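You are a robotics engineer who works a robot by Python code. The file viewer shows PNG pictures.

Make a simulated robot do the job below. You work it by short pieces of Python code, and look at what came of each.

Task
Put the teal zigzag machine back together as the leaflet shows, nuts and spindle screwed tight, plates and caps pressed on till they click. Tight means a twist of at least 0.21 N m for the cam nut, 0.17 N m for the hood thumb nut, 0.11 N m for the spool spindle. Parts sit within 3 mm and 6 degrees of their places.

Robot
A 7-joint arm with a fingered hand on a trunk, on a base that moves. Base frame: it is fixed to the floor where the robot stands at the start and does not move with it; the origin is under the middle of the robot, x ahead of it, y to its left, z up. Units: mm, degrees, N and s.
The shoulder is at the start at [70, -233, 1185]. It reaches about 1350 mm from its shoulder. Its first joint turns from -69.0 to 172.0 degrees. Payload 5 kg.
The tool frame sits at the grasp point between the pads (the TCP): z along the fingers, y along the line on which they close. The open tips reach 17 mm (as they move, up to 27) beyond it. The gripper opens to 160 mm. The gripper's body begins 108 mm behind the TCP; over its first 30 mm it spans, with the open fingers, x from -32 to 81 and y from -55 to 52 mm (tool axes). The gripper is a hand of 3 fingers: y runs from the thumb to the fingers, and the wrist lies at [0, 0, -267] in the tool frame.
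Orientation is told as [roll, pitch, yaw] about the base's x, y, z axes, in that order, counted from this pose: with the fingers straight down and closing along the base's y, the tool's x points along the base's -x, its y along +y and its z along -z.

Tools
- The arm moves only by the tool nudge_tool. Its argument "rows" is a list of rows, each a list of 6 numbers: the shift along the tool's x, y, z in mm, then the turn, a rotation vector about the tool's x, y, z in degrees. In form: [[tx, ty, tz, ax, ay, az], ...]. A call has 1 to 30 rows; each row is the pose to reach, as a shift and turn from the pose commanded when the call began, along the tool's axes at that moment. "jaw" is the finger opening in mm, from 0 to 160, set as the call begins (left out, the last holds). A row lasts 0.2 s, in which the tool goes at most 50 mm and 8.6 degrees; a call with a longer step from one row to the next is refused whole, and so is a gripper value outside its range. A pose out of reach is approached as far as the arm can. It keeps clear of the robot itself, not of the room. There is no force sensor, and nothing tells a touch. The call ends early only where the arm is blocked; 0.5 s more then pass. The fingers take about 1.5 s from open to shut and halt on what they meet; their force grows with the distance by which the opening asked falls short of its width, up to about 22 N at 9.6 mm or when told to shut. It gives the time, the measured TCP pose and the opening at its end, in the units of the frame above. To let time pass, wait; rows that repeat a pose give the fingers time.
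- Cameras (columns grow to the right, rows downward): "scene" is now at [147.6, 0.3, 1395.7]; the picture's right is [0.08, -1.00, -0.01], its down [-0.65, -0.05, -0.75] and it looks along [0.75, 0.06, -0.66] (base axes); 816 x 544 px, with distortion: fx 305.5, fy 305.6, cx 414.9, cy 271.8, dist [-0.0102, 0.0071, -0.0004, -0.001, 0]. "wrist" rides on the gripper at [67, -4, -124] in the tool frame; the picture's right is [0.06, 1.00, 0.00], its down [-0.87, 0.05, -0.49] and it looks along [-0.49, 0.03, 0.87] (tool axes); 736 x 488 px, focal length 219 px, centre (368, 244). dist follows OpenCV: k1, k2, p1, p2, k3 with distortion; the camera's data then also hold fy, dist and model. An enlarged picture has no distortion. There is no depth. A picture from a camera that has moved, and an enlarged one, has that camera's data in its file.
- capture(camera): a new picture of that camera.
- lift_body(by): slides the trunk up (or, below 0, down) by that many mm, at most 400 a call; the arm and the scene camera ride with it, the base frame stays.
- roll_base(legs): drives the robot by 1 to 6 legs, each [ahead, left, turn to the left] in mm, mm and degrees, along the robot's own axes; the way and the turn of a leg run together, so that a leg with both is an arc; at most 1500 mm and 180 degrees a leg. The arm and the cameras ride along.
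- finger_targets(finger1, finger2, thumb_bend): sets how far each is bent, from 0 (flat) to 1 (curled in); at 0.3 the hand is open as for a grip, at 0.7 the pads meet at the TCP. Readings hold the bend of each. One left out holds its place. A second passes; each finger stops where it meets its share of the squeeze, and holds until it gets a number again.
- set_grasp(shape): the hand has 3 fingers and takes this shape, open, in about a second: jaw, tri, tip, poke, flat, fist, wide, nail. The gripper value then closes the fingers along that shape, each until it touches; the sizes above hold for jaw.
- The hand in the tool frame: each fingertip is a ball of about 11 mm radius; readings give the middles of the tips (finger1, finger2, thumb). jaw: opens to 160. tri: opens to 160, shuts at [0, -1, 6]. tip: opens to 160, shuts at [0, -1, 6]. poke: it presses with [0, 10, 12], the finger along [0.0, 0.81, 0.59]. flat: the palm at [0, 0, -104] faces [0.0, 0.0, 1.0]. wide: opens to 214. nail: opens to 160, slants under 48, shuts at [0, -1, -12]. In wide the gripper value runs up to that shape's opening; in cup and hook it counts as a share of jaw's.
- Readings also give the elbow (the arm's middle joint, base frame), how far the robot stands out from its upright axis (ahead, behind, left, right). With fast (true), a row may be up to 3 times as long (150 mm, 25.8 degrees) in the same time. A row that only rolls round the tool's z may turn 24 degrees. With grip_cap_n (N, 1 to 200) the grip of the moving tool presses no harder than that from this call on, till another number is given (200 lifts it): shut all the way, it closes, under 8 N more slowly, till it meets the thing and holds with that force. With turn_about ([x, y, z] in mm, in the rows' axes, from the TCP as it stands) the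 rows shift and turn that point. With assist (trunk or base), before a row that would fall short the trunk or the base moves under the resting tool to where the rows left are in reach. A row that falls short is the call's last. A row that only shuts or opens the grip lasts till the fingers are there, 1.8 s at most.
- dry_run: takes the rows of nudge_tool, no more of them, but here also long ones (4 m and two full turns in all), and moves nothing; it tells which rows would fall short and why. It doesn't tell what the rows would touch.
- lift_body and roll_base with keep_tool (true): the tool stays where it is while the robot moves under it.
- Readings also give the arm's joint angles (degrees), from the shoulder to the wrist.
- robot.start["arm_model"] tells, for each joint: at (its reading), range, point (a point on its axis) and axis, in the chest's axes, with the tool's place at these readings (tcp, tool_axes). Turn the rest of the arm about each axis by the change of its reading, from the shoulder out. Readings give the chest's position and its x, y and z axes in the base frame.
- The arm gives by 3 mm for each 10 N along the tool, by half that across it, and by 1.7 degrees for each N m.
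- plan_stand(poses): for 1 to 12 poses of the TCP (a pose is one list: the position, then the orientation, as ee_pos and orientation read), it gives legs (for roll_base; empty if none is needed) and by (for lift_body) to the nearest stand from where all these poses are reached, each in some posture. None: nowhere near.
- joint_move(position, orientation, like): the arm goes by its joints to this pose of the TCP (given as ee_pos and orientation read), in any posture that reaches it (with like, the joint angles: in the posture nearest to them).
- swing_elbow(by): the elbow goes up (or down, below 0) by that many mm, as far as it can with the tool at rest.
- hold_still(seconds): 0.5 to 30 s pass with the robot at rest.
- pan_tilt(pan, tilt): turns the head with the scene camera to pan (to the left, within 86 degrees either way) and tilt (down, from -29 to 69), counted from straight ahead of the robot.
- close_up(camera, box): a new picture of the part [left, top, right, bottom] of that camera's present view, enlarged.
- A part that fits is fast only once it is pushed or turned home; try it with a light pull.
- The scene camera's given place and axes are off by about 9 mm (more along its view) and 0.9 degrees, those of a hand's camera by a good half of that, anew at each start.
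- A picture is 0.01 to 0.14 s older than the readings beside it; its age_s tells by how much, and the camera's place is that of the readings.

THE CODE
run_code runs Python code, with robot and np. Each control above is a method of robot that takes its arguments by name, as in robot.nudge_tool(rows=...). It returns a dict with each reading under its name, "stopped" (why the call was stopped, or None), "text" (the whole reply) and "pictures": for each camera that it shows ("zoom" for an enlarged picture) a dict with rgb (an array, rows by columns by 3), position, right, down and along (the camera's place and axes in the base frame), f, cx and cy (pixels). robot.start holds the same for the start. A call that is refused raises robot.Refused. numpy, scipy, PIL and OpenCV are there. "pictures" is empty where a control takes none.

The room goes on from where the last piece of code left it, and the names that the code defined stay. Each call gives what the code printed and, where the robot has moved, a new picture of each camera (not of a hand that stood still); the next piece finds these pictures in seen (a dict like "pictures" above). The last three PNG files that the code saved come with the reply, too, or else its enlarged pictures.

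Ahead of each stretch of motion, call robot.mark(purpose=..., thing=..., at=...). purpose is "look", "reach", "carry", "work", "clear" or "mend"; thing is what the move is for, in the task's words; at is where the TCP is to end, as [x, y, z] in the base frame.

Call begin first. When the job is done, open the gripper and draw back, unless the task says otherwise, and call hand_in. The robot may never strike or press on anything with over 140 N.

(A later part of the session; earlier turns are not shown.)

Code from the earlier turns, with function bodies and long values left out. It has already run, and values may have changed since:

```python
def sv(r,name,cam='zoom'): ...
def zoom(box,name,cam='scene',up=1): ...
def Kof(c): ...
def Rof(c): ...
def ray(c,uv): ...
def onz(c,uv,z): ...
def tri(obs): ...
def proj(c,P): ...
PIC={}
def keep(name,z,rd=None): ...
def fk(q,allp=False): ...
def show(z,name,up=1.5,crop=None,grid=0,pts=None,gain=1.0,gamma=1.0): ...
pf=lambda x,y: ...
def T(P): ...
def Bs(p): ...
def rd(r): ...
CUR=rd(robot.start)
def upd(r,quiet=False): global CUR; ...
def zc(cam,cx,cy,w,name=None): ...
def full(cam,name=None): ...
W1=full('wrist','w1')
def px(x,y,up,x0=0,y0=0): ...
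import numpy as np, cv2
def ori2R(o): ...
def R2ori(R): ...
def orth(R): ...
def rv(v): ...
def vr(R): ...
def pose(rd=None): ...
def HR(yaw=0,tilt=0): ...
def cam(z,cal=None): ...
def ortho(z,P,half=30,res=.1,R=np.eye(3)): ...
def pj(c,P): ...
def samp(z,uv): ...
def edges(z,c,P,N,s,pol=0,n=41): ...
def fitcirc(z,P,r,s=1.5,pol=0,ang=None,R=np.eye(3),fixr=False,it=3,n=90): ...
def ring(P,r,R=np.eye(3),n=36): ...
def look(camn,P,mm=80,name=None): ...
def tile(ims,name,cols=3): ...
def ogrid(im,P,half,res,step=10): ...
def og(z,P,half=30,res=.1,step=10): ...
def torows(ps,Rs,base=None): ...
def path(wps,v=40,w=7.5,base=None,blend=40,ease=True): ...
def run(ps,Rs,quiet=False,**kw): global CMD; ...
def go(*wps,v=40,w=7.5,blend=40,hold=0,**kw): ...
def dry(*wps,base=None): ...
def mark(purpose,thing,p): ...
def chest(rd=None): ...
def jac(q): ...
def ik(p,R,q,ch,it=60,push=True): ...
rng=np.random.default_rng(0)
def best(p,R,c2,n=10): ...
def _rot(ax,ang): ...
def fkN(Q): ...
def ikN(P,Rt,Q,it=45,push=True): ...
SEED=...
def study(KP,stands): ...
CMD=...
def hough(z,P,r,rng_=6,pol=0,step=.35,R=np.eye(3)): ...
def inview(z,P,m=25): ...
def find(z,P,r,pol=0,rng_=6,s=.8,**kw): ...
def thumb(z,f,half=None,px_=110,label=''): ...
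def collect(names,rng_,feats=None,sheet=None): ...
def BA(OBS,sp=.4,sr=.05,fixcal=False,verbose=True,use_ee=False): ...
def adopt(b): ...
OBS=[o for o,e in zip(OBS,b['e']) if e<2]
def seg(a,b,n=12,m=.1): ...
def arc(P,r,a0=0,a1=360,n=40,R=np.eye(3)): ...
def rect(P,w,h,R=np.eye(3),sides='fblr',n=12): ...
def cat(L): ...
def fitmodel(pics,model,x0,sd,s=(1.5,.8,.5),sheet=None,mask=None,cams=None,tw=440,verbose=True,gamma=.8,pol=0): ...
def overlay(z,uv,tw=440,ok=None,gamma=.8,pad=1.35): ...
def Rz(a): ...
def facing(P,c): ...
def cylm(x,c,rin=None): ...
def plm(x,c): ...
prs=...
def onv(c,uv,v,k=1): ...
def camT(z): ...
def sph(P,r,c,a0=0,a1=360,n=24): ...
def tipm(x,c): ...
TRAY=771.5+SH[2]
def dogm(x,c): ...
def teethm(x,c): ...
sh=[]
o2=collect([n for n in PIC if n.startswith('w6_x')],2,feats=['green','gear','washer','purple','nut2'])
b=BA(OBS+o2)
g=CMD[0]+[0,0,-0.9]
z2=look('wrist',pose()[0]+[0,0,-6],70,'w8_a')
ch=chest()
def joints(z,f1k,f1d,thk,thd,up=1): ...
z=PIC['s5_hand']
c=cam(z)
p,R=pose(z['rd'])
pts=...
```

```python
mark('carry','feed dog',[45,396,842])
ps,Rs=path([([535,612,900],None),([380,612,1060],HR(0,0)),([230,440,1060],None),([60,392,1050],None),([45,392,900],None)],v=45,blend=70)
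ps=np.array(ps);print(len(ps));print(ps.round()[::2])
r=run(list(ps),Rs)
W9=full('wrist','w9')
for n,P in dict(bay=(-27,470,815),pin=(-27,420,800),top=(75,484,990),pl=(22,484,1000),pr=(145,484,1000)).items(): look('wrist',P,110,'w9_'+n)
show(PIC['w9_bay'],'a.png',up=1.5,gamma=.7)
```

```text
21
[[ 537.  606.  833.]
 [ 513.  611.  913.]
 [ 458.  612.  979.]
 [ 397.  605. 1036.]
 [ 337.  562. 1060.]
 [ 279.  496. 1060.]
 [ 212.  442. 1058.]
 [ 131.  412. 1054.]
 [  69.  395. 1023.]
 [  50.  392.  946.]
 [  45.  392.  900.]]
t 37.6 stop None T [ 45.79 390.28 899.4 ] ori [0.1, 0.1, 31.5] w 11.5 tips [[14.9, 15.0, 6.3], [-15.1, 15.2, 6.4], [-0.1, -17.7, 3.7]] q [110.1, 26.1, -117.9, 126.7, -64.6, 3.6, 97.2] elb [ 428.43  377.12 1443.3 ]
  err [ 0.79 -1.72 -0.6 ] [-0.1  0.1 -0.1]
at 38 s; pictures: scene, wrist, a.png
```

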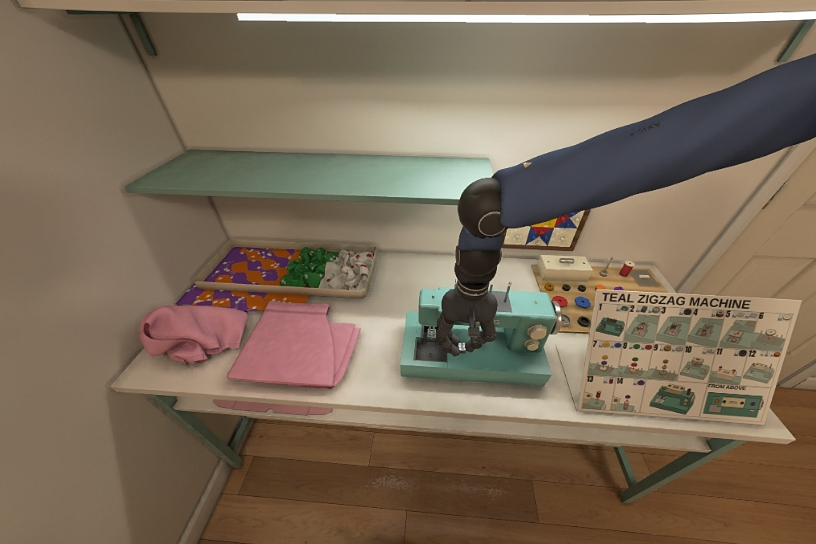

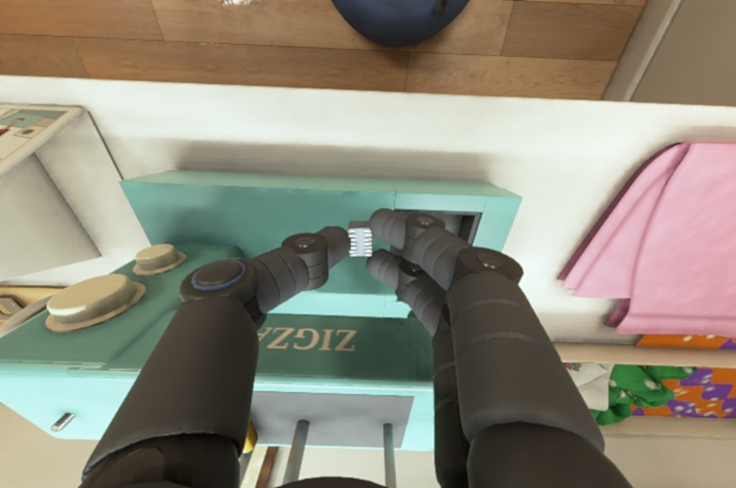

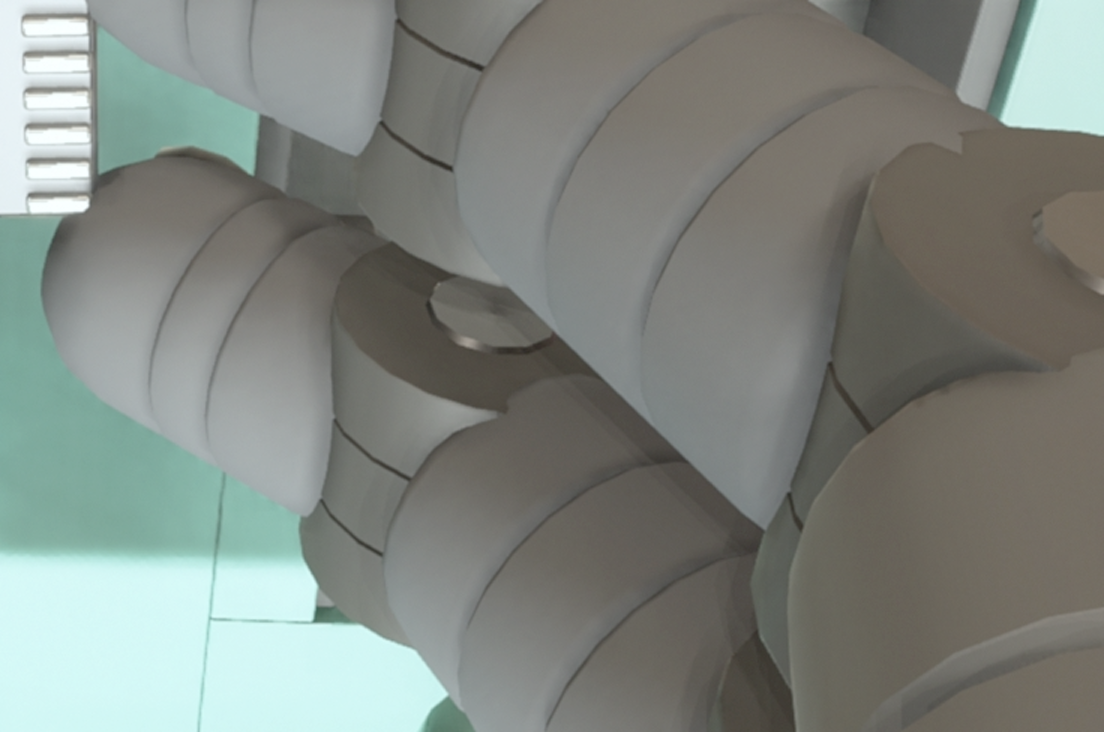

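```python
def sync(k=.6):
    global CMD
    p,R=pose();CMD=(CMD[0]+k*(p-CMD[0]),orth(rv(k*vr(R@CMD[1].T))@CMD[1]))
sync()
# x: u,v (bay step line, centre), zbed, yaw, half wide bay, half narrow bay, front of bay, back of bay, bed front, bed left
def baym(x,c):
    R=Rz(x[3]);o=np.array(x[:3]);Q=lambda a,b,z=0:o+R@[a,b,z]
    L=[seg(Q(-x[4],x[6]),Q(x[4],x[6]),16),seg(Q(-x[4],x[6]),Q(-x[4],-5),16),seg(Q(x[4],x[6]),Q(x[4],-25),16),seg(Q(x[9],x[8]),Q(80,x[8]),20),seg(Q(x[9],x[8]),Q(x[9],0),14)]
    if c['cam']=='scene':
        L+=[seg(Q(-x[4],0),Q(-x[5],0),6),seg(Q(x[4],0),Q(x[5],0),6),seg(Q(-x[5],0),Q(-x[5],30),10),seg(Q(x[5],0),Q(x[5],30),10)]
        if c['position'][2]<1300: L+=[seg(Q(-x[5],x[7]),Q(x[5],x[7]),14)]
    return L
sh=[]
xb=fitmodel(['s1_bay','s2_bay','s2_mFL','s3_bay','w3_bay','w4_bay'],baym,[-26.8,460.5,822,.9,42.3,28.5,-70,46,-85,-74],[3,3,3,2,1,1,3,3,3,3],s=(2.5,1.5,1,.6),sheet=sh,tw=460)
tile(sh,'a.png')
```

```text
fit [-27.17 460.78 821.36   0.99  42.45  28.45 -71.42  46.58 -86.64 -74.9 ] inl ['113/114', '86/87', '110/114', '102/114', '55/82', '5/64']
at 38 s; pictures: a.png
```

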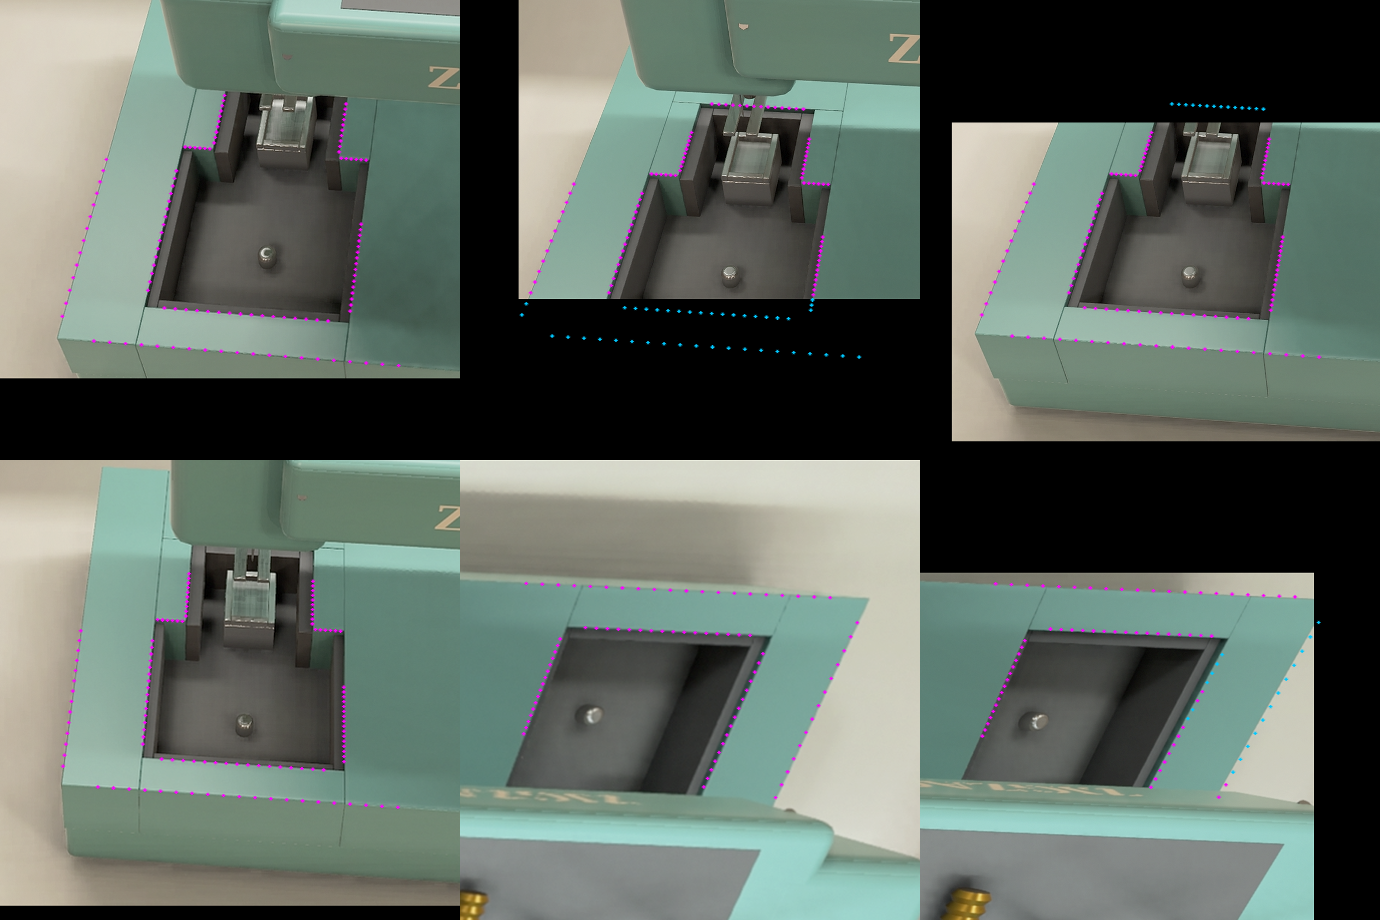

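```python
MO=np.array(xb[:3]);MR=Rz(xb[3])
def M(a,b=None,z=None):
    q=np.array(a,float) if b is None else np.array([a,b,z],float); return MO+q@MR.T
def Mi(P): return (np.array(P,float)-MO)@MR
a=PIC['s1_bay'];b_=PIC['s2_bay']
for n,(p1,p2) in prs.items():
    P,e=tri([(cam(a),px(*p1,1.7)),(cam(b_),px(*p2,1.8))]);print(n,Mi(P).round(1),end='; ')
a=PIC['s1_top'];b_=PIC['s2_top']
prs2=dict(postL=((296,175),(169,71)),postC=((574,259),(542,208)),postF=((759,215),(784,204)),postR=((960,214),(1071,104)),gFL=((226,532),(76,593)),gFR=((993,582),(1106,641)),gBL=((268,259),(138,332)),gBR=((970,300),(1051,370)),worm=((742,468),(765,517)))
for n,(p1,p2) in prs2.items():
    P,e=tri([(cam(a),px(*p1,1.5)),(cam(b_),px(*p2,1.5))]);print(n,Mi(P).round(1),end='; ')
BOX=dict(head=([-35,-4,57],[31,55,134],7),arm=([9,-22,85],[290,68,134],7),foot=([-8.3,11.8,17.5],[8.3,42,21],0),ped=([-11.6,9.3,-31],[11.6,38,-9.3],0),
 bedL=([-75,-86.6,-40],[-42.45,100,0],0),bedR=([42.45,-86.6,-40],[300,100,0],0),bedF=([-45,-86.6,-40],[45,-71.4,0],0),bedB=([-45,46.6,-40],[45,100,0],0),stL=([-45,0,-40],[-28.45,50,0],0),stR=([28.45,0,-40],[45,50,0],0),
 lL=([-43,-72,-40],[-38.8,0,-3.2],0),lR=([38.8,-72,-40],[43,0,-3.2],0),lF=([-43,-72,-40],[43,-68,-3.2],0),nL=([-29,0,-40],[-22.3,47,-3.2],0),nR=([22.3,0,-40],[29,47,-3.2],0),nB=([-29,43,-40],[29,47,-3.2],0),floor=([-45,-72,-40],[45,47,-30.4],0))
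def sdf(Q,box):
    lo,hi,r_=np.array(box[0]),np.array(box[1]),box[2];d=np.abs(Q-(lo+hi)/2)-((hi-lo)/2-r_)
    return np.linalg.norm(np.maximum(d,0),axis=-1)+np.minimum(d.max(-1),0)-r_
def silh(z,names,name,up=1.2,step=2):
    c=cam(z);h,w=z['rgb'].shape[:2];im=(255*(z['rgb']/255.)**.8).astype(np.uint8).copy()
    for k in names:
        lo,hi,r_=BOX[k];cs_=np.array([[x,y,zz] for x in(lo[0]+r_,hi[0]-r_) for y in(lo[1]+r_,hi[1]-r_) for zz in(lo[2]+r_,hi[2]-r_)],float)
        d=rng.normal(size=(400,3));d/=np.linalg.norm(d,axis=1,keepdims=True);P=(cs_[:,None]+r_*d[None]).reshape(-1,3)
        hull=cv2.convexHull(pj(c,M(P)).astype(np.float32));cv2.polylines(im,[(hull*16).astype(np.int32)],True,(255,0,255),1,cv2.LINE_AA,4)
    return im
tile([silh(PIC[n],k,0) for n,k in (('s2_mL',['head','arm','foot','ped']),('s3_bay',['head','arm','foot','ped']),('w3_bay',['head','arm']),('s1_mL',['head','arm','ped']))],'a.png',cols=2)
```

```text
stepL [-41.7  -0.7   0.7]; stepLi [-27.7  -0.3   0.7]; stepRi [29.3 -1.1  1.4]; stepR [42.5 -0.3  0.7]; ledgeLo [-27.6  -0.4  -2.5]; ledgeLi [-21.9  -0.5  -2.5]; ledgeLb [-22.    0.5 -30. ]; ledgeRi [22.6 -0.4 -2.2]; ledgeRb [ 22.4  -0.  -29.1]; sockFL [-11.1   9.3  -9.2]; sockFR [12.   8.7 -8.1]; sockFLm [-11.    8.4 -12.3]; sockFLb [-10.9   9.  -29.8]; footL [-5.3 11.6 18.2]; footR [ 5.7 11.  19.6]; pin [  0.5 -35.3 -21. ]; mark [ 17.7 -23.2 115.1]; sledgeL [-38.1  -0.7  -2.6]; postL [ 49.7  21.2 198.8]; postC [101.6  21.2 179.8]; postF [137.7  45.4 167.8]; postR [171.4  21.  199. ]; gFL [ 37.9 -12.8 134. ]; gFR [183.5 -12.8 134.2]; gBL [ 37.8  54.9 134.1]; gBR [184.   55.5 133.9]; worm [136.2   5.8 139.2];
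at 38 s; pictures: a.png
```

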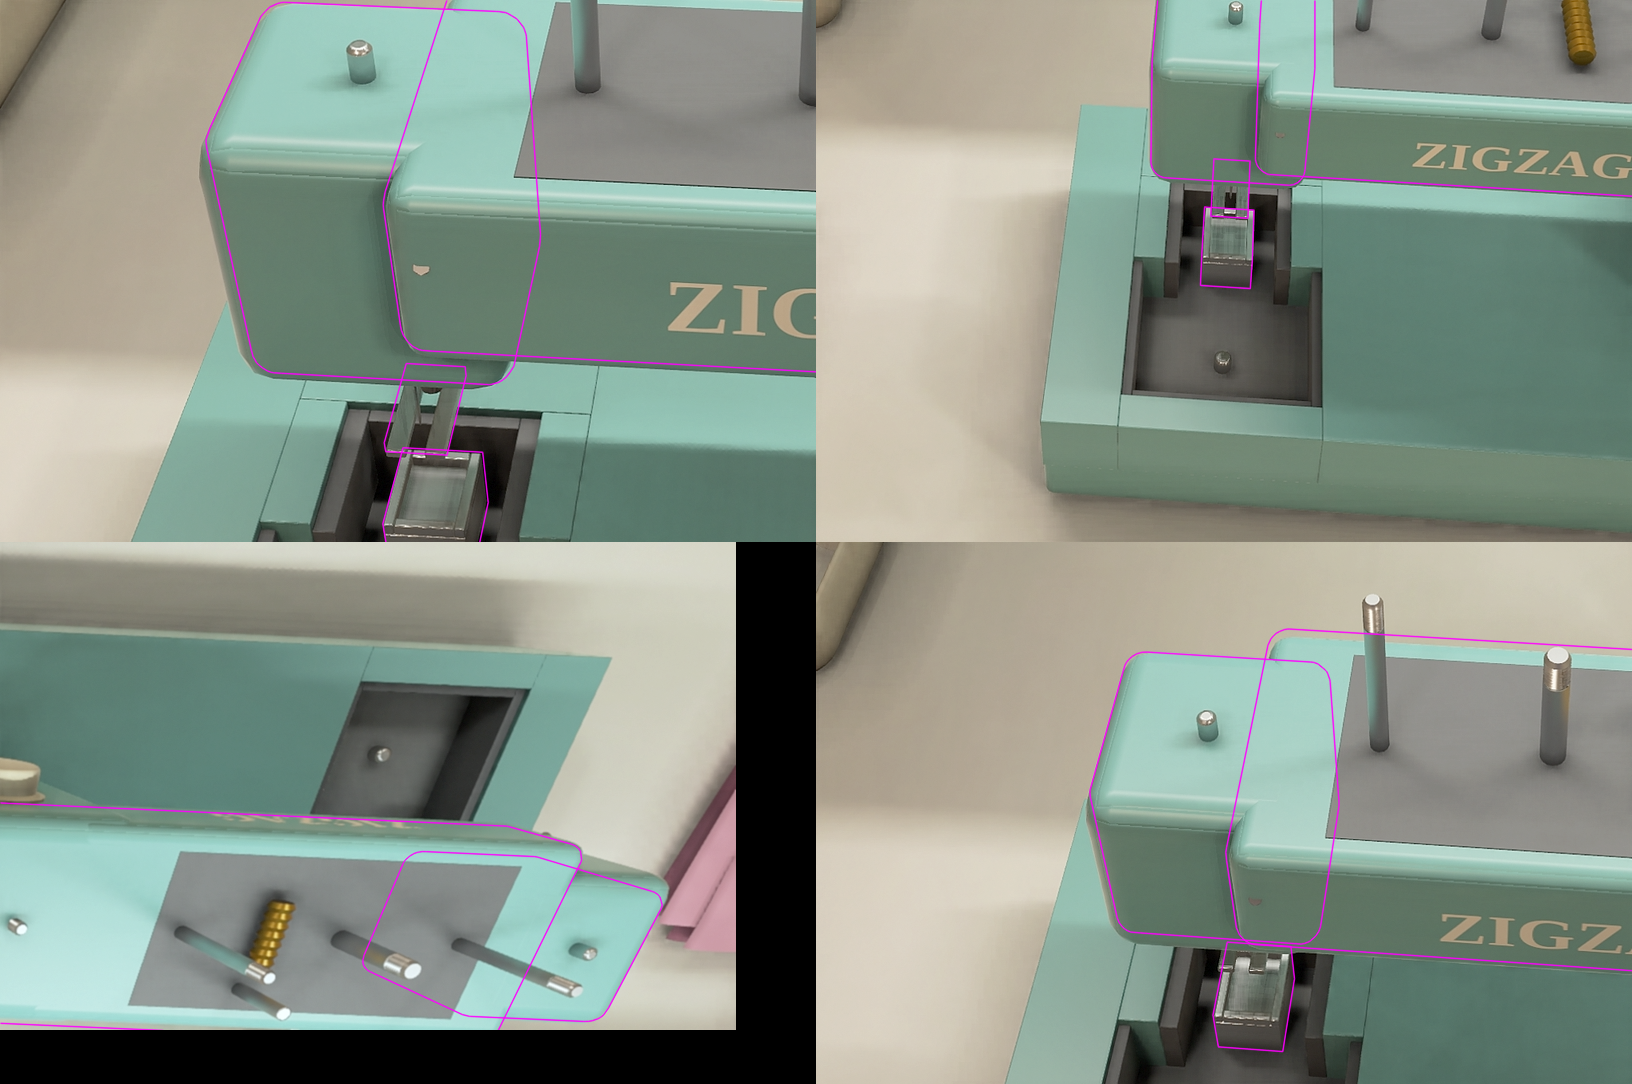

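```python
BOX['head']=([-34.7,-13,65],[31,55,134],5);BOX['arm']=([9,-23.2,86],[290,65.5,134],5)
src7=r'''
FY=np.array([15.1,26.2,90.4]);FK=np.array([[51.8,-48.1],[58.9,-50.8],[66.8,-58.5]]);FD=np.array([[34.5,-11.2],[44.1,-14.3],[81.3,-22.8]]);FZ=np.array([6.3,5.9,6.5])
TY=np.array([17.6,29.1,91.8]);TK=np.array([[-52.8,-55.7],[-57.3,-58.1],[-63.7,-62.8]]);TD=np.array([[-31.5,-15.4],[-39.9,-18.1],[-82.8,-21.6]]);TZ=np.array([4.4,4,4.9])
def _ip(y,Y,A):
    from scipy.interpolate import interp1d
    return interp1d(Y,A,axis=0,fill_value='extrapolate')(y)
def handpts(y1,y2,yt):
    "spheres (x,y,z,r) and labels for tips at y1,y2,-yt"
    S=[];Lb=[]
    def link(a,b,ra,rb,l,n=6):
        for t in np.linspace(0,1,n): S.append(np.r_[a+(b-a)*t,ra+(rb-ra)*t]);Lb.append(l)
    for x_,y,nm in((15,y1,'f1'),(-15,y2,'f2')):
        if y is None: continue
        K=np.r_[x_,_ip(y,FY,FK)];D=np.r_[x_,_ip(y,FY,FD)];t=np.array([x_,y,_ip(y,FY,FZ)])
        link(t,t,11,11,nm+'tip',1);link(t+(D-t)*.2,D,11,12.5,nm+'d');link(D,K,12.5,14,nm+'m');link(K,np.array([x_,36,-110.]),14,14,nm+'p',8)
    K=np.r_[0,_ip(yt,TY,TK)];D=np.r_[0,_ip(yt,TY,TD)];t=np.array([0,-yt,_ip(yt,TY,TZ)])
    link(t,t,12,12,'thtip',1);link(t+(D-t)*.2,D,12,13.5,'thd');link(D,K,13.5,17,'thm');link(K,np.array([0,-36,-115.]),17,18,'thp',8)
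    for x_ in(-14,15):
        for y in(-36,-18,0,17,34):
            for zz in(-125,-140,-155): S.append([x_,y,zz,20]);Lb.append('palm')
    for zz in(-185,-210,-240,-270): S.append([0,0,zz,42]);Lb.append('wrist')
    S.append([70,0,-126,22]);Lb.append('cam');S.append([45,0,-130,12]);Lb.append('cam')
    return np.array(S),np.array(Lb)
def clear(p,R,hp,boxes=None,top=4,skip=()):
    S,Lb=hp;Q=Mi(p+S[:,:3]@R.T);o=[]
    for k,bx in (boxes or BOX).items():
        d=sdf(Q,bx)-S[:,3]
        for l in set(Lb):
            if l not in skip: o.append((round(float(d[Lb==l].min()),1),str(l),k))
    o.sort();out=[];seen_=set()
    for e in o:
        if e[1] not in seen_: out.append(e);seen_.add(e[1])
    return out[:top]
def pinch(P,yaw,tilt,y1,yt,fin=1):
    "TCP pose that puts the middle between the thumb and one finger at P, their line level and along the yawed u axis"
    f=np.array([15 if fin==1 else -15,y1,_ip(y1,FY,FZ)]);t=np.array([0,-yt,_ip(yt,TY,TZ)]);a=(f-t)/np.linalg.norm(f-t)
    zt=np.array([0,0,1.])-a*a[2];zt/=np.linalg.norm(zt);G=np.stack([np.cross(a,zt),a,zt],1)
    R=HR(yaw,tilt)@G.T;m=(f+t)/2+a*.5
    return np.array(P,float)-R@m,R
'''
open('lib7.py','w').write(src7); exec(src7)
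for yaw in (1,-12,14):
  for th in (35,42,48,55):
    for fin,idle in ((1,60),(1,90),(2,None)):
        p,R=pinch(M(0,18,9.8),yaw,th,15.5,17.5,fin);hp=handpts(15.5,idle,17.5) if fin==1 else handpts(None,15.5,17.5)
        print(yaw,th,fin,idle,clear(p,R,hp,skip=('f1tip','f2tip','thtip') ,top=3))
```

```text
1 35 1 60 [(-19.1, 'f2p', 'head'), (-4.7, 'f1p', 'head'), (-3.4, 'f2m', 'head')]
1 35 1 90 [(-18.7, 'f2p', 'head'), (-4.7, 'f1p', 'head'), (-3.2, 'palm', 'arm')]
1 35 2 None [(-16.2, 'thp', 'arm'), (-4.1, 'palm', 'arm'), (1.7, 'thd', 'foot')]
1 42 1 60 [(-15.2, 'f2p', 'head'), (-3.4, 'f2m', 'head'), (-1.6, 'f1p', 'head')]
1 42 1 90 [(-13.3, 'f2p', 'head'), (-1.6, 'f1p', 'head'), (-0.2, 'f2m', 'head')]
1 42 2 None [(-6.6, 'thp', 'arm'), (1.7, 'thd', 'foot'), (2.4, 'f2d', 'stL')]
1 48 1 60 [(-10.8, 'f2p', 'head'), (-3.4, 'f2m', 'head'), (1.5, 'thd', 'stR')]
1 48 1 90 [(-8.2, 'f2p', 'head'), (-0.2, 'f2m', 'head'), (1.5, 'thd', 'stR')]
1 48 2 None [(1.7, 'f2d', 'stL'), (1.8, 'thd', 'foot'), (1.9, 'thp', 'arm')]
1 55 1 60 [(-6.0, 'f2p', 'head'), (-3.4, 'f2m', 'head'), (0.7, 'thd', 'stR')]
1 55 1 90 [(-2.8, 'f2p', 'head'), (-0.2, 'f2m', 'head'), (0.7, 'thd', 'stR')]
1 55 2 None [(0.5, 'f2d', 'stL'), (1.5, 'f2m', 'stL'), (1.9, 'thd', 'foot')]
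-12 35 1 60 [(-19.0, 'f2p', 'head'), (-6.5, 'palm', 'head'), (-5.6, 'f2m', 'head')]
-12 35 1 90 [(-18.9, 'f2p', 'head'), (-6.5, 'palm', 'head'), (-1.8, 'f2m', 'head')]
-12 35 2 None [(-8.8, 'thp', 'arm'), (0.4, 'thm', 'head'), (0.9, 'thd', 'foot')]
-12 42 1 60 [(-12.6, 'f2p', 'head'), (-3.9, 'f2m', 'head'), (-1.9, 'f2d', 'head')]
-12 42 1 90 [(-11.1, 'f2p', 'head'), (0.4, 'f2m', 'head'), (1.2, 'thd', 'foot')]
-12 42 2 None [(0.3, 'thp', 'arm'), (0.8, 'thd', 'foot'), (2.1, 'f2d', 'stL')]
-12 48 1 60 [(-8.0, 'f2p', 'head'), (-2.7, 'f2m', 'head'), (-1.6, 'f2d', 'head')]
-12 48 1 90 [(-5.9, 'f2p', 'head'), (1.3, 'thd', 'foot'), (2.2, 'f1d', 'foot')]
-12 48 2 None [(0.8, 'thd', 'foot'), (1.4, 'f2d', 'stL'), (3.7, 'f2m', 'stL')]
-12 55 1 60 [(-3.1, 'f2p', 'head'), (-1.2, 'f2m', 'head'), (-0.7, 'f2d', 'head')]
-12 55 1 90 [(-0.4, 'f2p', 'head'), (1.5, 'thd', 'foot'), (2.3, 'f1d', 'foot')]
-12 55 2 None [(0.3, 'f2d', 'stL'), (0.9, 'thd', 'foot'), (1.3, 'f2m', 'stL')]
14 35 1 60 [(-19.3, 'f2p', 'head'), (-9.2, 'palm', 'arm'), (-6.2, 'f1p', 'head')]
14 35 1 90 [(-17.8, 'f2p', 'head'), (-9.2, 'palm', 'arm'), (-6.2, 'f1p', 'head')]
14 35 2 None [(-23.4, 'thp', 'arm'), (-13.8, 'palm', 'arm'), (1.4, 'thd', 'foot')]
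14 42 1 60 [(-16.1, 'f2p', 'head'), (-6.1, 'f2m', 'head'), (-1.5, 'f1m', 'head')]
14 42 1 90 [(-13.7, 'f2p', 'head'), (-3.3, 'f2m', 'head'), (-1.5, 'f1m', 'head')]
14 42 2 None [(-14.6, 'thp', 'arm'), (-0.3, 'palm', 'arm'), (1.6, 'thd', 'foot')]
14 48 1 60 [(-11.6, 'f2p', 'head'), (-7.9, 'f2m', 'head'), (1.2, 'thd', 'stR')]
14 48 1 90 [(-8.5, 'f2p', 'head'), (-5.2, 'f2m', 'head'), (1.2, 'thd', 'stR')]
14 48 2 None [(-5.0, 'thp', 'arm'), (1.7, 'thd', 'foot'), (2.2, 'f2d', 'foot')]
14 55 1 60 [(-7.7, 'f2m', 'head'), (-7.0, 'f2p', 'head'), (0.4, 'thd', 'stR')]
14 55 1 90 [(-3.2, 'f2m', 'head'), (-3.2, 'f2p', 'head'), (0.4, 'thd', 'stR')]
14 55 2 None [(1.2, 'f2d', 'stL'), (1.9, 'thd', 'foot'), (4.0, 'f2m', 'stL')]
at 38 s; pictures: none, as the robot has not moved
```

```python
for yaw in (1,-6,-12):
  for th in (44,48,52):
    for b0,idle in ((16,15),(16,22),(18,22),(16,28)):
        p,R=pinch(M(0,b0,9.8),yaw,th,15.5,17.5,2);hp=handpts(idle,15.5,17.5)
        print(yaw,th,b0,idle,clear(p,R,hp,skip=('f2tip','thtip'),top=3))
for a0 in (-58,0,65):
    p,R=pinch(M(a0,-81,12.3),1,48,15.5,17.5,2);q,e,m,ps=ik(p,R,[105,10,-130,125,-65,0,120],chest());print(a0,q.round(),e.round(),m.round(),clear(p,R,handpts(22,15.5,17.5),top=4))
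p,R=pinch(M(0,16,9.8),1,48,15.5,17.5,2);q,e,m,ps=ik(p,R,[105,10,-130,125,-65,0,120],chest());print(q.round(),e.round(),m.round())
```

```text
1 44 16 15 [(-2.2, 'thp', 'arm'), (1.3, 'f1tip', 'ped'), (1.7, 'thd', 'foot')]
1 44 16 22 [(-2.2, 'thp', 'arm'), (-1.9, 'f1m', 'lL'), (-0.6, 'f1d', 'lL')]
1 44 18 22 [(-3.7, 'thp', 'arm'), (-1.9, 'f1m', 'lL'), (-0.6, 'f1d', 'lL')]
1 44 16 28 [(-5.0, 'f1m', 'lL'), (-4.7, 'f1d', 'lL'), (-2.2, 'thp', 'arm')]
1 48 16 15 [(-0.1, 'f1tip', 'ped'), (0.4, 'f1m', 'lL'), (1.7, 'f2d', 'stL')]
1 48 16 22 [(-3.7, 'f1m', 'lL'), (-0.6, 'f1d', 'lL'), (0.8, 'f1tip', 'nL')]
1 48 18 22 [(-3.7, 'f1m', 'lL'), (-1.0, 'f1d', 'nL'), (0.3, 'f1tip', 'nL')]
1 48 16 28 [(-6.9, 'f1m', 'lL'), (-4.8, 'f1d', 'lL'), (-2.7, 'f1tip', 'nL')]
1 52 16 15 [(-2.2, 'f1m', 'lL'), (-1.6, 'f1tip', 'ped'), (-1.3, 'f1p', 'bedL')]
1 52 16 22 [(-5.7, 'f1m', 'lL'), (-3.3, 'f1p', 'bedL'), (-0.7, 'f1d', 'nL')]
1 52 18 22 [(-5.7, 'f1m', 'lL'), (-3.3, 'f1p', 'bedL'), (-1.8, 'f1d', 'nL')]
1 52 16 28 [(-9.0, 'f1m', 'lL'), (-4.8, 'f1d', 'lL'), (-3.9, 'f1tip', 'nL')]
-6 44 16 15 [(-1.8, 'f1m', 'lL'), (0.4, 'f1d', 'lL'), (0.6, 'f1tip', 'ped')]
-6 44 16 22 [(-6.0, 'f1m', 'lL'), (-5.3, 'f1d', 'lL'), (-1.5, 'f1tip', 'nL')]
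-6 44 18 22 [(-6.0, 'f1m', 'lL'), (-5.3, 'f1d', 'lL'), (-2.2, 'f1tip', 'nL')]
-6 44 16 28 [(-9.7, 'f1d', 'lL'), (-9.7, 'f1m', 'lL'), (-4.9, 'f1tip', 'nL')]
-6 48 16 15 [(-4.2, 'f1m', 'lL'), (-0.8, 'f1tip', 'ped'), (-0.5, 'f1d', 'nL')]
-6 48 16 22 [(-8.2, 'f1m', 'lL'), (-5.3, 'f1d', 'lL'), (-1.9, 'f1tip', 'nL')]
-6 48 18 22 [(-8.2, 'f1m', 'lL'), (-5.3, 'f1d', 'lL'), (-2.2, 'f1tip', 'nL')]
-6 48 16 28 [(-10.7, 'f1m', 'lL'), (-9.8, 'f1d', 'lL'), (-6.1, 'f1tip', 'nL')]
-6 52 16 15 [(-6.4, 'f1m', 'bedL'), (-3.5, 'f1p', 'bedL'), (-2.3, 'f1tip', 'ped')]
-6 52 16 22 [(-10.2, 'f1m', 'lL'), (-5.2, 'f1d', 'lL'), (-3.7, 'f1p', 'bedL')]
-6 52 18 22 [(-10.2, 'f1m', 'lL'), (-5.3, 'f1d', 'nL'), (-3.7, 'f1p', 'bedL')]
-6 52 16 28 [(-12.9, 'f1m', 'lL'), (-9.6, 'f1d', 'lL'), (-7.0, 'f1tip', 'nL')]
-12 44 16 15 [(-5.0, 'f1m', 'lL'), (-3.0, 'f1d', 'lL'), (-0.2, 'f1tip', 'ped')]
-12 44 16 22 [(-9.0, 'f1d', 'lL'), (-9.0, 'f1m', 'lL'), (-4.0, 'f1tip', 'nL')]
-12 44 18 22 [(-9.0, 'f1d', 'lL'), (-9.0, 'f1m', 'lL'), (-4.4, 'f1tip', 'nL')]
-12 44 16 28 [(-11.5, 'f1d', 'lL'), (-11.5, 'f1m', 'lL'), (-7.6, 'f1tip', 'nL')]
-12 48 16 15 [(-7.1, 'f1m', 'bedL'), (-3.3, 'f1d', 'nL'), (-1.6, 'f1tip', 'ped')]
-12 48 16 22 [(-10.4, 'f1m', 'lL'), (-8.9, 'f1d', 'lL'), (-4.0, 'f1tip', 'nL')]
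-12 48 18 22 [(-10.4, 'f1m', 'lL'), (-8.9, 'f1d', 'lL'), (-4.1, 'f1tip', 'nL')]
-12 48 16 28 [(-13.7, 'f1m', 'bedL'), (-13.6, 'f1d', 'lL'), (-8.9, 'f1tip', 'nL')]
-12 52 16 15 [(-9.8, 'f1m', 'bedL'), (-4.3, 'f1d', 'nL'), (-3.5, 'f1p', 'bedL')]
-12 52 16 22 [(-13.5, 'f1m', 'bedL'), (-8.7, 'f1d', 'lL'), (-3.7, 'f1p', 'bedL')]
-12 52 18 22 [(-13.5, 'f1m', 'bedL'), (-8.7, 'f1d', 'lL'), (-3.7, 'f1p', 'bedL')]
-12 52 16 28 [(-13.9, 'f1m', 'bedL'), (-13.3, 'f1d', 'lL'), (-9.4, 'f1tip', 'nL')]
-58 [ 108.  -23. -140.  134.  -84.  -48.  143.] 10.0 0.0 [(0.3, 'thtip', 'bedF'), (1.3, 'f2tip', 'bedL'), (3.2, 'f2d', 'bedL'), (3.4, 'f1tip', 'bedL')]
0 [ 108.  -23. -146.  138.  -84.  -53.  148.] 7.0 0.0 [(0.3, 'thtip', 'bedF'), (1.3, 'f2tip', 'bedF'), (2.6, 'f2d', 'bedF'), (3.4, 'f1tip', 'bedF')]
65 [ 106.  -23. -147.  142.  -84.  -60.  156.] 85.0 0.0 [(0.3, 'thtip', 'bedR'), (1.3, 'f2tip', 'bedR'), (2.6, 'f2d', 'bedF'), (3.4, 'f1tip', 'bedR')]
[ 104.    0. -136.  129.  -74.  -57.  109.] 0.0 10.0
at 38 s; pictures: none, as the robot has not moved
```

```python
import itertools
res_=[]
for fin,idles,yaws,ths in ((2,(6,11,15),(0,4,8,12,16),(44,47,50,53)),(1,(90,110),(-20,-14,-8,-2),(46,50,54,58))):
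    for idle in idles:
        hp=handpts(idle,15.5,17.5) if fin==2 else handpts(15.5,idle,17.5)
        for yaw,th,b0 in itertools.product(yaws,ths,(15,18)):
            p,R=pinch(M(0,b0,10),yaw,th,15.5,17.5,fin);c_=clear(p,R,hp,skip=('f%dtip'%fin,'thtip'),top=3,boxes={k:v for k,v in BOX.items() if k!='foot'})
            res_.append((c_[0][0],fin,idle,yaw,th,b0,c_))
for fin in (1,2):
    for b0 in (15,18):
        for x in sorted([x for x in res_ if x[1]==fin and x[5]==b0],reverse=True)[:5]: print(x)
KP={}
for nm,(P,yaw,th,fin) in dict(in2=(M(0,16,10),4,47,2),re2=(M(-58,-81,12),1,47,2),re2b=(M(65,-81,12),1,47,2),in1=(M(0,16,10),-12,54,1),re1=(M(65,-60,12),-12,54,1),re1b=(M(-58,-50,12),-12,54,1)).items(): KP[nm]=pinch(P,yaw,th,15.5,17.5,fin)
c0=chest()[0];stands=[(c0[0],c0[1]+dv,0,z_) for dv in (0,-80) for z_ in (1130,1200,1280,1400)]
Q,m,ps=study(KP,stands)
for i,s in enumerate(stands): print(np.round(s),[f'{k}:{m[i,j,1]:.0f}({Q[i,j,1,6]:.0f})' for j,k in enumerate(KP)])
```

```text
(2.9, 1, 110, -20, 54, 15, [(2.9, 'thd', 'stR'), (3.4, 'f2p', 'head'), (4.7, 'f1d', 'stL')])
(2.6, 1, 110, -20, 58, 15, [(2.6, 'thd', 'stR'), (4.6, 'f1d', 'stL'), (6.7, 'f2p', 'head')])
(2.6, 1, 90, -20, 58, 15, [(2.6, 'thd', 'stR'), (4.6, 'f1d', 'stL'), (4.8, 'f2p', 'head')])
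(2.1, 1, 110, -14, 54, 15, [(2.1, 'f2p', 'head'), (2.1, 'thd', 'stR'), (4.5, 'f1d', 'stL')])
(1.9, 1, 90, -20, 54, 15, [(1.9, 'f2p', 'head'), (2.9, 'thd', 'stR'), (4.7, 'f1d', 'stL')])
(2.6, 1, 110, -20, 54, 18, [(2.6, 'f2p', 'head'), (2.9, 'thd', 'stR'), (4.7, 'f1d', 'stL')])
(2.4, 1, 110, -20, 58, 18, [(2.4, 'thd', 'stR'), (4.6, 'f1d', 'stL'), (6.3, 'f2p', 'head')])
(2.4, 1, 90, -20, 58, 18, [(2.4, 'thd', 'stR'), (4.4, 'f2p', 'head'), (4.6, 'f1d', 'stL')])
(1.5, 1, 110, -14, 58, 18, [(1.5, 'thd', 'stR'), (4.3, 'f1d', 'stL'), (4.3, 'f2p', 'head')])
(1.5, 1, 90, -14, 58, 18, [(1.5, 'thd', 'stR'), (2.4, 'f2p', 'head'), (4.3, 'f1d', 'stL')])
(0.7, 2, 15, 8, 50, 15, [(0.7, 'f1tip', 'ped'), (1.9, 'f2d', 'stL'), (2.6, 'thp', 'arm')])
(0.7, 2, 15, 4, 47, 15, [(0.7, 'thp', 'arm'), (1.5, 'f1tip', 'ped'), (2.2, 'f2d', 'stL')])
(0.4, 2, 15, 4, 50, 15, [(0.4, 'f1tip', 'ped'), (1.5, 'f1m', 'lL'), (1.7, 'f2d', 'stL')])
(0.2, 2, 15, 0, 47, 15, [(0.2, 'f1m', 'lL'), (1.2, 'f1tip', 'ped'), (2.0, 'f2d', 'stL')])
(0.1, 2, 15, 12, 50, 15, [(0.1, 'thp', 'arm'), (0.8, 'f1tip', 'ped'), (2.2, 'f2d', 'stL')])
(-1.5, 2, 15, 4, 47, 18, [(-1.5, 'f1tip', 'ped'), (-1.3, 'thp', 'arm'), (2.2, 'f2d', 'stL')])
(-1.8, 2, 15, 0, 47, 18, [(-1.8, 'f1tip', 'ped'), (0.2, 'f1m', 'lL'), (0.9, 'thp', 'arm')])
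(-2.2, 2, 15, 12, 50, 18, [(-2.2, 'f1tip', 'ped'), (-1.6, 'thp', 'arm'), (2.2, 'f1d', 'ped')])
(-2.3, 2, 15, 8, 50, 18, [(-2.3, 'f1tip', 'ped'), (0.7, 'thp', 'arm'), (1.9, 'f1d', 'ped')])
(-2.6, 2, 15, 4, 50, 18, [(-2.6, 'f1tip', 'ped'), (1.4, 'f1d', 'ped'), (1.5, 'f1m', 'lL')])
[ -18. -182.    0. 1130.] ['in2:6(99)', 're2:1(131)', 're2b:-18(130)', 'in1:10(-179)', 're1:-7(-159)', 're1b:0(-167)']
[ -18. -182.    0. 1200.] ['in2:9(100)', 're2:3(137)', 're2b:-9(141)', 'in1:6(-174)', 're1:-2(-151)', 're1b:-4(-163)']
[ -18. -182.    0. 1280.] ['in2:14(97)', 're2:0(141)', 're2b:-11(150)', 'in1:2(-171)', 're1:-13(-147)', 're1b:-11(-159)']
[ -18. -182.    0. 1400.] ['in2:23(37)', 're2:-2(140)', 're2b:-27(150)', 'in1:-6(-171)', 're1:-30(-147)', 're1b:-14(-158)']
[ -18. -262.    0. 1130.] ['in2:15(79)', 're2:9(112)', 're2b:1(102)', 'in1:12(165)', 're1:6(179)', 're1b:7(178)']
[ -18. -262.    0. 1200.] ['in2:18(76)', 're2:12(115)', 're2b:5(104)', 'in1:10(168)', 're1:4(-175)', 're1b:5(-178)']
[ -18. -262.    0. 1280.] ['in2:22(66)', 're2:10(116)', 're2b:10(104)', 'in1:7(169)', 're1:0(-170)', 're1b:3(-176)']
[ -18. -262.    0. 1400.] ['in2:30(15)', 're2:8(109)', 're2b:19(43)', 'in1:5(164)', 're1:-11(-171)', 're1b:0(-177)']
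at 38 s; pictures: none, as the robot has not moved
```

```python
_sdf=sdf
def sdf(Q,box):
    if box[0]=='cyl':
        _,c_,r_,zt=box;d=np.stack([np.linalg.norm(Q[:,:2]-c_,axis=1)-r_,Q[:,2]-zt],1);return np.linalg.norm(np.maximum(d,0),axis=-1)+np.minimum(d.max(-1),0)
    return _sdf(Q,box)
def ys(wd):
    L=wd+23-2;s=np.sqrt(L*L-225);return s/2-1.2,s/2+1.2
def lowest(Pab,wd,yaw,th,boxes,fin=1,idle=90,need=1.0,z0=-16):
    y1,yt=ys(wd);hp=handpts(y1,idle,yt) if fin==1 else handpts(idle,y1,yt)
    hi={k:v for k,v in boxes.items() if k in('head','arm')};lo={k:v for k,v in boxes.items() if k not in hi}
    for z_ in np.arange(z0,30,1.):
        p,R=pinch(M(Pab[0],Pab[1],z_),yaw,th,y1,yt,fin);c_=clear(p,R,hp,lo,top=1)
        if c_[0][0]>=need: break
    return z_,c_[0],clear(p,R,hp,hi,top=1)[0]
HK=np.array([0,-35.3])
for nm,wd,ex,z0 in (('hook',41.3,{},-8),('case',33.6,dict(hook=('cyl',HK,20.6,-15)),-8),('bobbin',20,dict(hook=('cyl',HK,20.6,-15),case=('cyl',HK,16.8,-12)),-2)):
    for idle in (45,90):
        out=[]
        for yaw in (-50,-38,-25,-12,0,15,30):
            for th in (15,20,25,30,35):
                z_,c1,c2_=lowest(HK,wd,yaw,th,{**BOX,**ex},idle=idle,need=.3,z0=z0)
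                if c2_[0]>2: out.append((yaw,th,z_,c1[1:],c2_));break
        print(nm,idle,*out,sep='\n   ')
# plain three-finger grips
for nm,wd in (('hook',41.3),('bobbin',20)):
    yf=np.sqrt((wd/2+10)**2-225);hp=handpts(yf,yf,wd/2+11)
    for yaw in (-30,-15,0):
        print(nm,yaw,[(th,clear(M(0,-35.3,8),HR(yaw,th),hp,{k:BOX[k] for k in('head','arm')},top=1)[0]) for th in (10,15,20)])
```

```text
hook
   45
   (-12, 35, np.float64(7.0), ('thtip', 'lR'), (4.2, 'f2m', 'head'))
   (0, 20, np.float64(7.0), ('thtip', 'lR'), (5.3, 'f2m', 'head'))
   (15, 15, np.float64(7.0), ('thtip', 'lR'), (2.8, 'palm', 'arm'))
   (30, 25, np.float64(3.0), ('thtip', 'lR'), (7.5, 'thp', 'arm'))
hook
   90
   (-25, 30, np.float64(4.0), ('thtip', 'lR'), (2.6, 'f2p', 'head'))
   (-12, 25, np.float64(7.0), ('thtip', 'lR'), (6.1, 'f2p', 'head'))
   (0, 20, np.float64(7.0), ('thtip', 'lR'), (8.6, 'f2p', 'head'))
   (15, 15, np.float64(7.0), ('thtip', 'lR'), (2.8, 'palm', 'arm'))
   (30, 25, np.float64(3.0), ('thtip', 'lR'), (7.5, 'thp', 'arm'))
case
   45
   (-12, 35, np.float64(1.0), ('thtip', 'lR'), (4.5, 'f2m', 'head'))
   (0, 20, np.float64(3.0), ('thtip', 'lR'), (3.6, 'f2p', 'head'))
   (15, 15, np.float64(3.0), ('f2tip', 'bedL'), (3.1, 'palm', 'arm'))
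   (30, 25, np.float64(0.0), ('thd', 'lR'), (9.3, 'palm', 'arm'))
case
   90
   (-25, 35, np.float64(-2.0), ('f1d', 'lL'), (4.9, 'f2m', 'head'))
   (-12, 25, np.float64(1.0), ('thtip', 'lR'), (3.7, 'f2p', 'head'))
   (0, 20, np.float64(3.0), ('thtip', 'lR'), (6.3, 'f2p', 'head'))
   (15, 15, np.float64(1.0), ('thd', 'lR'), (2.8, 'palm', 'arm'))
   (30, 25, np.float64(0.0), ('thd', 'lR'), (9.3, 'palm', 'arm'))
bobbin
   45
   (0, 30, np.float64(0.0), ('thtip', 'case'), (2.9, 'f2m', 'head'))
   (15, 15, np.float64(1.0), ('f2tip', 'bedL'), (2.5, 'palm', 'arm'))
   (30, 25, np.float64(0.0), ('thtip', 'case'), (11.1, 'palm', 'arm'))
bobbin
   90
   (-12, 30, np.float64(0.0), ('thtip', 'case'), (2.2, 'f2m', 'head'))
   (0, 25, np.float64(0.0), ('thtip', 'case'), (5.5, 'f2p', 'head'))
   (15, 15, np.float64(0.0), ('thtip', 'case'), (2.4, 'palm', 'arm'))
   (30, 25, np.float64(0.0), ('thtip', 'case'), (11.1, 'palm', 'arm'))
hook -30 [(10, (-9.0, 'f2p', 'head')), (15, (-2.6, 'f2p', 'head')), (20, (2.5, 'f2p', 'head'))]
hook -15 [(10, (1.5, 'f2p', 'head')), (15, (7.7, 'f2p', 'head')), (20, (12.2, 'f2p', 'head'))]
hook 0 [(10, (0.7, 'palm', 'arm')), (15, (11.4, 'palm', 'arm')), (20, (22.0, 'palm', 'arm'))]
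bobbin -30 [(10, (-11.1, 'f2p', 'head')), (15, (-6.4, 'f2p', 'head')), (20, (-2.5, 'f2p', 'head'))]
bobbin -15 [(10, (-1.1, 'f2p', 'head')), (15, (3.3, 'f2p', 'head')), (20, (7.7, 'f2p', 'head'))]
bobbin 0 [(10, (0.7, 'palm', 'arm')), (15, (11.4, 'palm', 'arm')), (20, (18.0, 'f2m', 'head'))]
at 38 s; pictures: none, as the robot has not moved
```

```python
y1,yt=ys(45.5);print(y1,yt)
ex=dict(hook=('cyl',HK,20.6,-15),case=('cyl',HK,16.8,-12))
res_=[]
for fin,idles in ((1,(y1,60,90,110)),(2,(y1,15))):
  for idle in idles:
    hp=handpts(y1,idle,yt) if fin==1 else handpts(idle,y1,yt)
    for yaw,th,a0 in itertools.product((-99,-89,-79),(20,25,30,35,40,45),(-22,-14,-5)):
        p,R=pinch(M(a0,23.3,13),yaw,th,y1,yt,fin);c_=clear(p,R,hp,{**BOX,**ex},skip=('f%dtip'%fin,'thtip'),top=2)
        if c_[0][0]>1.5: res_.append((a0,fin,th,yaw,round(idle),c_))
seen_k=set()
for x in sorted(res_):
    k=(x[0],x[1],x[3])
    if k not in seen_k: seen_k.add(k);print(x)
KP={}
for nm,(P,yaw,th,fin) in dict(in1=(M(0,16,10),-14,55,1),in1o=(M(0,-30,12),-14,55,1),re1=(M(62,-60,12),-14,55,1),re1b=(M(-58,-62,12),-14,55,1)).items(): KP[nm]=pinch(P,yaw,th,15.5,17.5,fin)
stands=[(c0[0]+du,c0[1]+dv,h,z_) for du in(0,-150) for dv in (-80,-160) for h in(0,) for z_ in (1130,1280)]+[(c0[0],c0[1],h,z_) for h in(-15,) for z_ in (1130,1280)]+[(c0[0],c0[1],0,z_) for z_ in (1400,1520)]
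Q,m,ps=study(KP,stands)
for i,s in enumerate(stands): print(np.round(s),[f'{k}:{m[i,j,1]:.0f}({Q[i,j,1,6]:.0f})|{m[i,j,2]:.0f}({Q[i,j,2,6]:.0f})' for j,k in enumerate(KP)])
```

```text
31.193093399673952 33.593093399673954
(-22, 1, 30, -79, 110, [(2.1, 'f2p', 'head'), (6.1, 'f1d', 'bedB')])
(-22, 1, 35, -99, 90, [(2.5, 'f2p', 'head'), (5.9, 'f1d', 'bedB')])
(-22, 1, 35, -89, 60, [(2.3, 'f2p', 'head'), (5.9, 'f1d', 'bedB')])
(-14, 1, 35, -79, 110, [(1.8, 'f2p', 'head'), (5.9, 'f1d', 'bedB')])
(-14, 1, 40, -99, 60, [(2.2, 'f2p', 'head'), (5.7, 'f1d', 'bedB')])
(-14, 1, 40, -89, 60, [(2.1, 'f2p', 'head'), (5.7, 'f1d', 'bedB')])
(-5, 1, 45, -99, 60, [(2.8, 'f2p', 'head'), (5.5, 'f1d', 'bedB')])
(-5, 1, 45, -89, 90, [(3.4, 'f2p', 'head'), (5.5, 'f1d', 'bedB')])
(-5, 1, 45, -79, 90, [(3.5, 'f2p', 'head'), (5.5, 'f1d', 'bedB')])
[ -18. -262.    0. 1130.] ['in1:11(169)|1(25)', 'in1o:10(178)|10(178)', 're1:6(-176)|6(-176)', 're1b:5(-177)|-9(25)']
[ -18. -262.    0. 1280.] ['in1:6(173)|15(41)', 'in1o:3(-175)|11(43)', 're1:-2(-167)|12(46)', 're1b:0(-171)|5(43)']
[ -18. -342.    0. 1130.] ['in1:14(153)|10(23)', 'in1o:12(162)|5(24)', 're1:10(165)|10(165)', 're1b:11(169)|0(26)']
[ -18. -342.    0. 1280.] ['in1:11(153)|22(38)', 'in1o:8(165)|18(39)', 're1:5(170)|19(42)', 're1b:6(173)|13(39)']
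[-168. -262.    0. 1130.] ['in1:9(158)|9(158)', 'in1o:5(171)|5(171)', 're1:0(172)|0(172)', 're1b:4(-176)|4(-176)']
[-168. -262.    0. 1280.] ['in1:6(163)|18(45)', 'in1o:-2(-178)|13(47)', 're1:-18(-170)|9(53)', 're1b:-7(-165)|12(47)']
[-168. -342.    0. 1130.] ['in1:15(137)|15(137)', 'in1o:12(149)|12(149)', 're1:10(145)|10(145)', 're1b:9(164)|9(164)']
[-168. -342.    0. 1280.] ['in1:16(129)|27(42)', 'in1o:10(148)|21(44)', 're1:10(140)|17(48)', 're1b:5(169)|20(43)']
[ -18. -182.  -15. 1130.] ['in1:3(172)|1(22)', 'in1o:-1(-179)|-4(21)', 're1:0(-172)|-2(15)', 're1b:-10(-174)|-11(24)']
[ -18. -182.  -15. 1280.] ['in1:-1(177)|14(36)', 'in1o:-13(-171)|9(40)', 're1:-16(-161)|10(44)', 're1b:-27(-165)|4(41)']
[ -18. -182.    0. 1400.] ['in1:-9(-167)|16(45)', 'in1o:-15(-157)|11(50)', 're1:-29(-145)|11(59)', 're1b:-20(-154)|6(48)']
[ -18. -182.    0. 1520.] ['in1:-10(-175)|24(-74)', 'in1o:-27(-162)|23(-78)', 're1:-42(-151)|28(-76)', 're1b:-21(-160)|18(-81)']
at 38 s; pictures: none, as the robot has not moved
```

```python
KP={}
for nm,(P,yaw,th,fin) in dict(in1=(M(0,16,10),-14,55,1),in1o=(M(0,-30,12),-14,55,1),re1=(M(62,-45,12),-14,55,1)).items(): KP[nm]=pinch(P,yaw,th,15.5,17.5,fin)
KP['set']=(M(62,-60,20),HR(0,0))
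KP['plIn']=pinch(M(-14,23.3,12),-89,40,y1,yt);KP['plOut']=pinch(M(-90,23.3,14),-89,40,y1,yt);KP['plT']=pinch([594,608,781],-87.5,40,y1,yt);KP['bobT']=([486,602,790],HR(0,11));KP['hookIn']=(M(0,-35,12),HR(0,11))
stands=[(u,v,h,z_) for u in(-100,-200,-300,-380) for v in (-180,-250,-320) for h in(0,-15) for z_ in (1100,1200,1300)]
SEED0=SEED.copy();SEED=SEED0[1:2]
Q,m,ps=study(KP,stands);SEED=SEED0
j7=Q[:,:,0,6]%360;j7=np.where(j7>270,j7-360,j7);mm=np.minimum(m[:,:,0],172-j7)
for i in np.argsort(-mm.min(1))[:8]: print(stands[i],[f'{k}:{m[i,j,0]:.0f}({j7[i,j]:.0f})' for j,k in enumerate(KP)])
print()
for i in np.argsort(-mm[:,:4].min(1))[:5]: print(stands[i],[f'{k}:{m[i,j,0]:.0f}({j7[i,j]:.0f})' for j,k in enumerate(KP)])
```

```text
(-380, -320, 0, 1100) ['in1:16(92)', 'in1o:10(98)', 're1:10(81)', 'set:11(49)', 'plIn:3(167)', 'plOut:3(170)', 'plT:11(83)', 'bobT:6(-9)', 'hookIn:17(57)']
(-380, -250, -15, 1100) ['in1:15(97)', 'in1o:9(103)', 're1:9(85)', 'set:18(52)', 'plIn:7(169)', 'plOut:8(173)', 'plT:16(85)', 'bobT:16(-9)', 'hookIn:22(60)']
(-300, -320, 0, 1100) ['in1:15(114)', 'in1o:9(124)', 're1:8(106)', 'set:14(58)', 'plIn:3(170)', 'plOut:4(173)', 'plT:12(97)', 'bobT:16(-2)', 'hookIn:19(66)']
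(-100, -320, 0, 1100) ['in1:13(150)', 'in1o:11(160)', 're1:10(157)', 'set:21(77)', 'plIn:4(174)', 'plOut:3(173)', 'plT:6(124)', 'bobT:18(22)', 'hookIn:23(84)']
(-200, -320, 0, 1100) ['in1:14(137)', 'in1o:10(148)', 're1:8(138)', 'set:18(68)', 'plIn:4(173)', 'plOut:4(174)', 'plT:8(112)', 'bobT:17(11)', 'hookIn:21(76)']
(-200, -320, -15, 1100) ['in1:21(127)', 'in1o:18(136)', 're1:15(127)', 'set:23(65)', 'plIn:4(166)', 'plOut:-2(165)', 'plT:10(104)', 'bobT:19(9)', 'hookIn:26(73)']
(-200, -320, -15, 1200) ['in1:21(122)', 'in1o:17(135)', 're1:19(121)', 'set:23(65)', 'plIn:4(169)', 'plOut:-2(168)', 'plT:13(102)', 'bobT:23(9)', 'hookIn:26(71)']
(-300, -250, -15, 1100) ['in1:14(119)', 'in1o:8(129)', 're1:7(112)', 'set:20(61)', 'plIn:8(173)', 'plOut:8(175)', 'plT:12(102)', 'bobT:19(3)', 'hookIn:24(69)']

(-300, -320, -15, 1300) ['in1:31(58)', 'in1o:25(64)', 're1:24(49)', 'set:22(53)', 'plIn:5(168)', 'plOut:4(170)', 'plT:-58(133)', 'bobT:5(11)', 'hookIn:26(59)']
(-380, -320, -15, 1300) ['in1:31(46)', 'in1o:26(47)', 're1:25(40)', 'set:22(46)', 'plIn:6(165)', 'plOut:5(168)', 'plT:-88(156)', 'bobT:-36(44)', 'hookIn:26(51)']
(-380, -320, -15, 1200) ['in1:26(71)', 'in1o:21(75)', 're1:20(63)', 'set:20(47)', 'plIn:6(164)', 'plOut:6(167)', 'plT:-78(136)', 'bobT:-29(34)', 'hookIn:24(55)']
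(-300, -320, -15, 1200) ['in1:26(92)', 'in1o:21(102)', 're1:19(82)', 'set:21(55)', 'plIn:6(167)', 'plOut:5(169)', 'plT:-32(114)', 'bobT:12(1)', 'hookIn:25(62)']
(-200, -320, -15, 1300) ['in1:33(74)', 'in1o:19(116)', 're1:24(79)', 'set:24(62)', 'plIn:3(170)', 'plOut:-4(169)', 'plT:9(91)', 'bobT:26(6)', 'hookIn:26(68)']
at 38 s; pictures: none, as the robot has not moved
```

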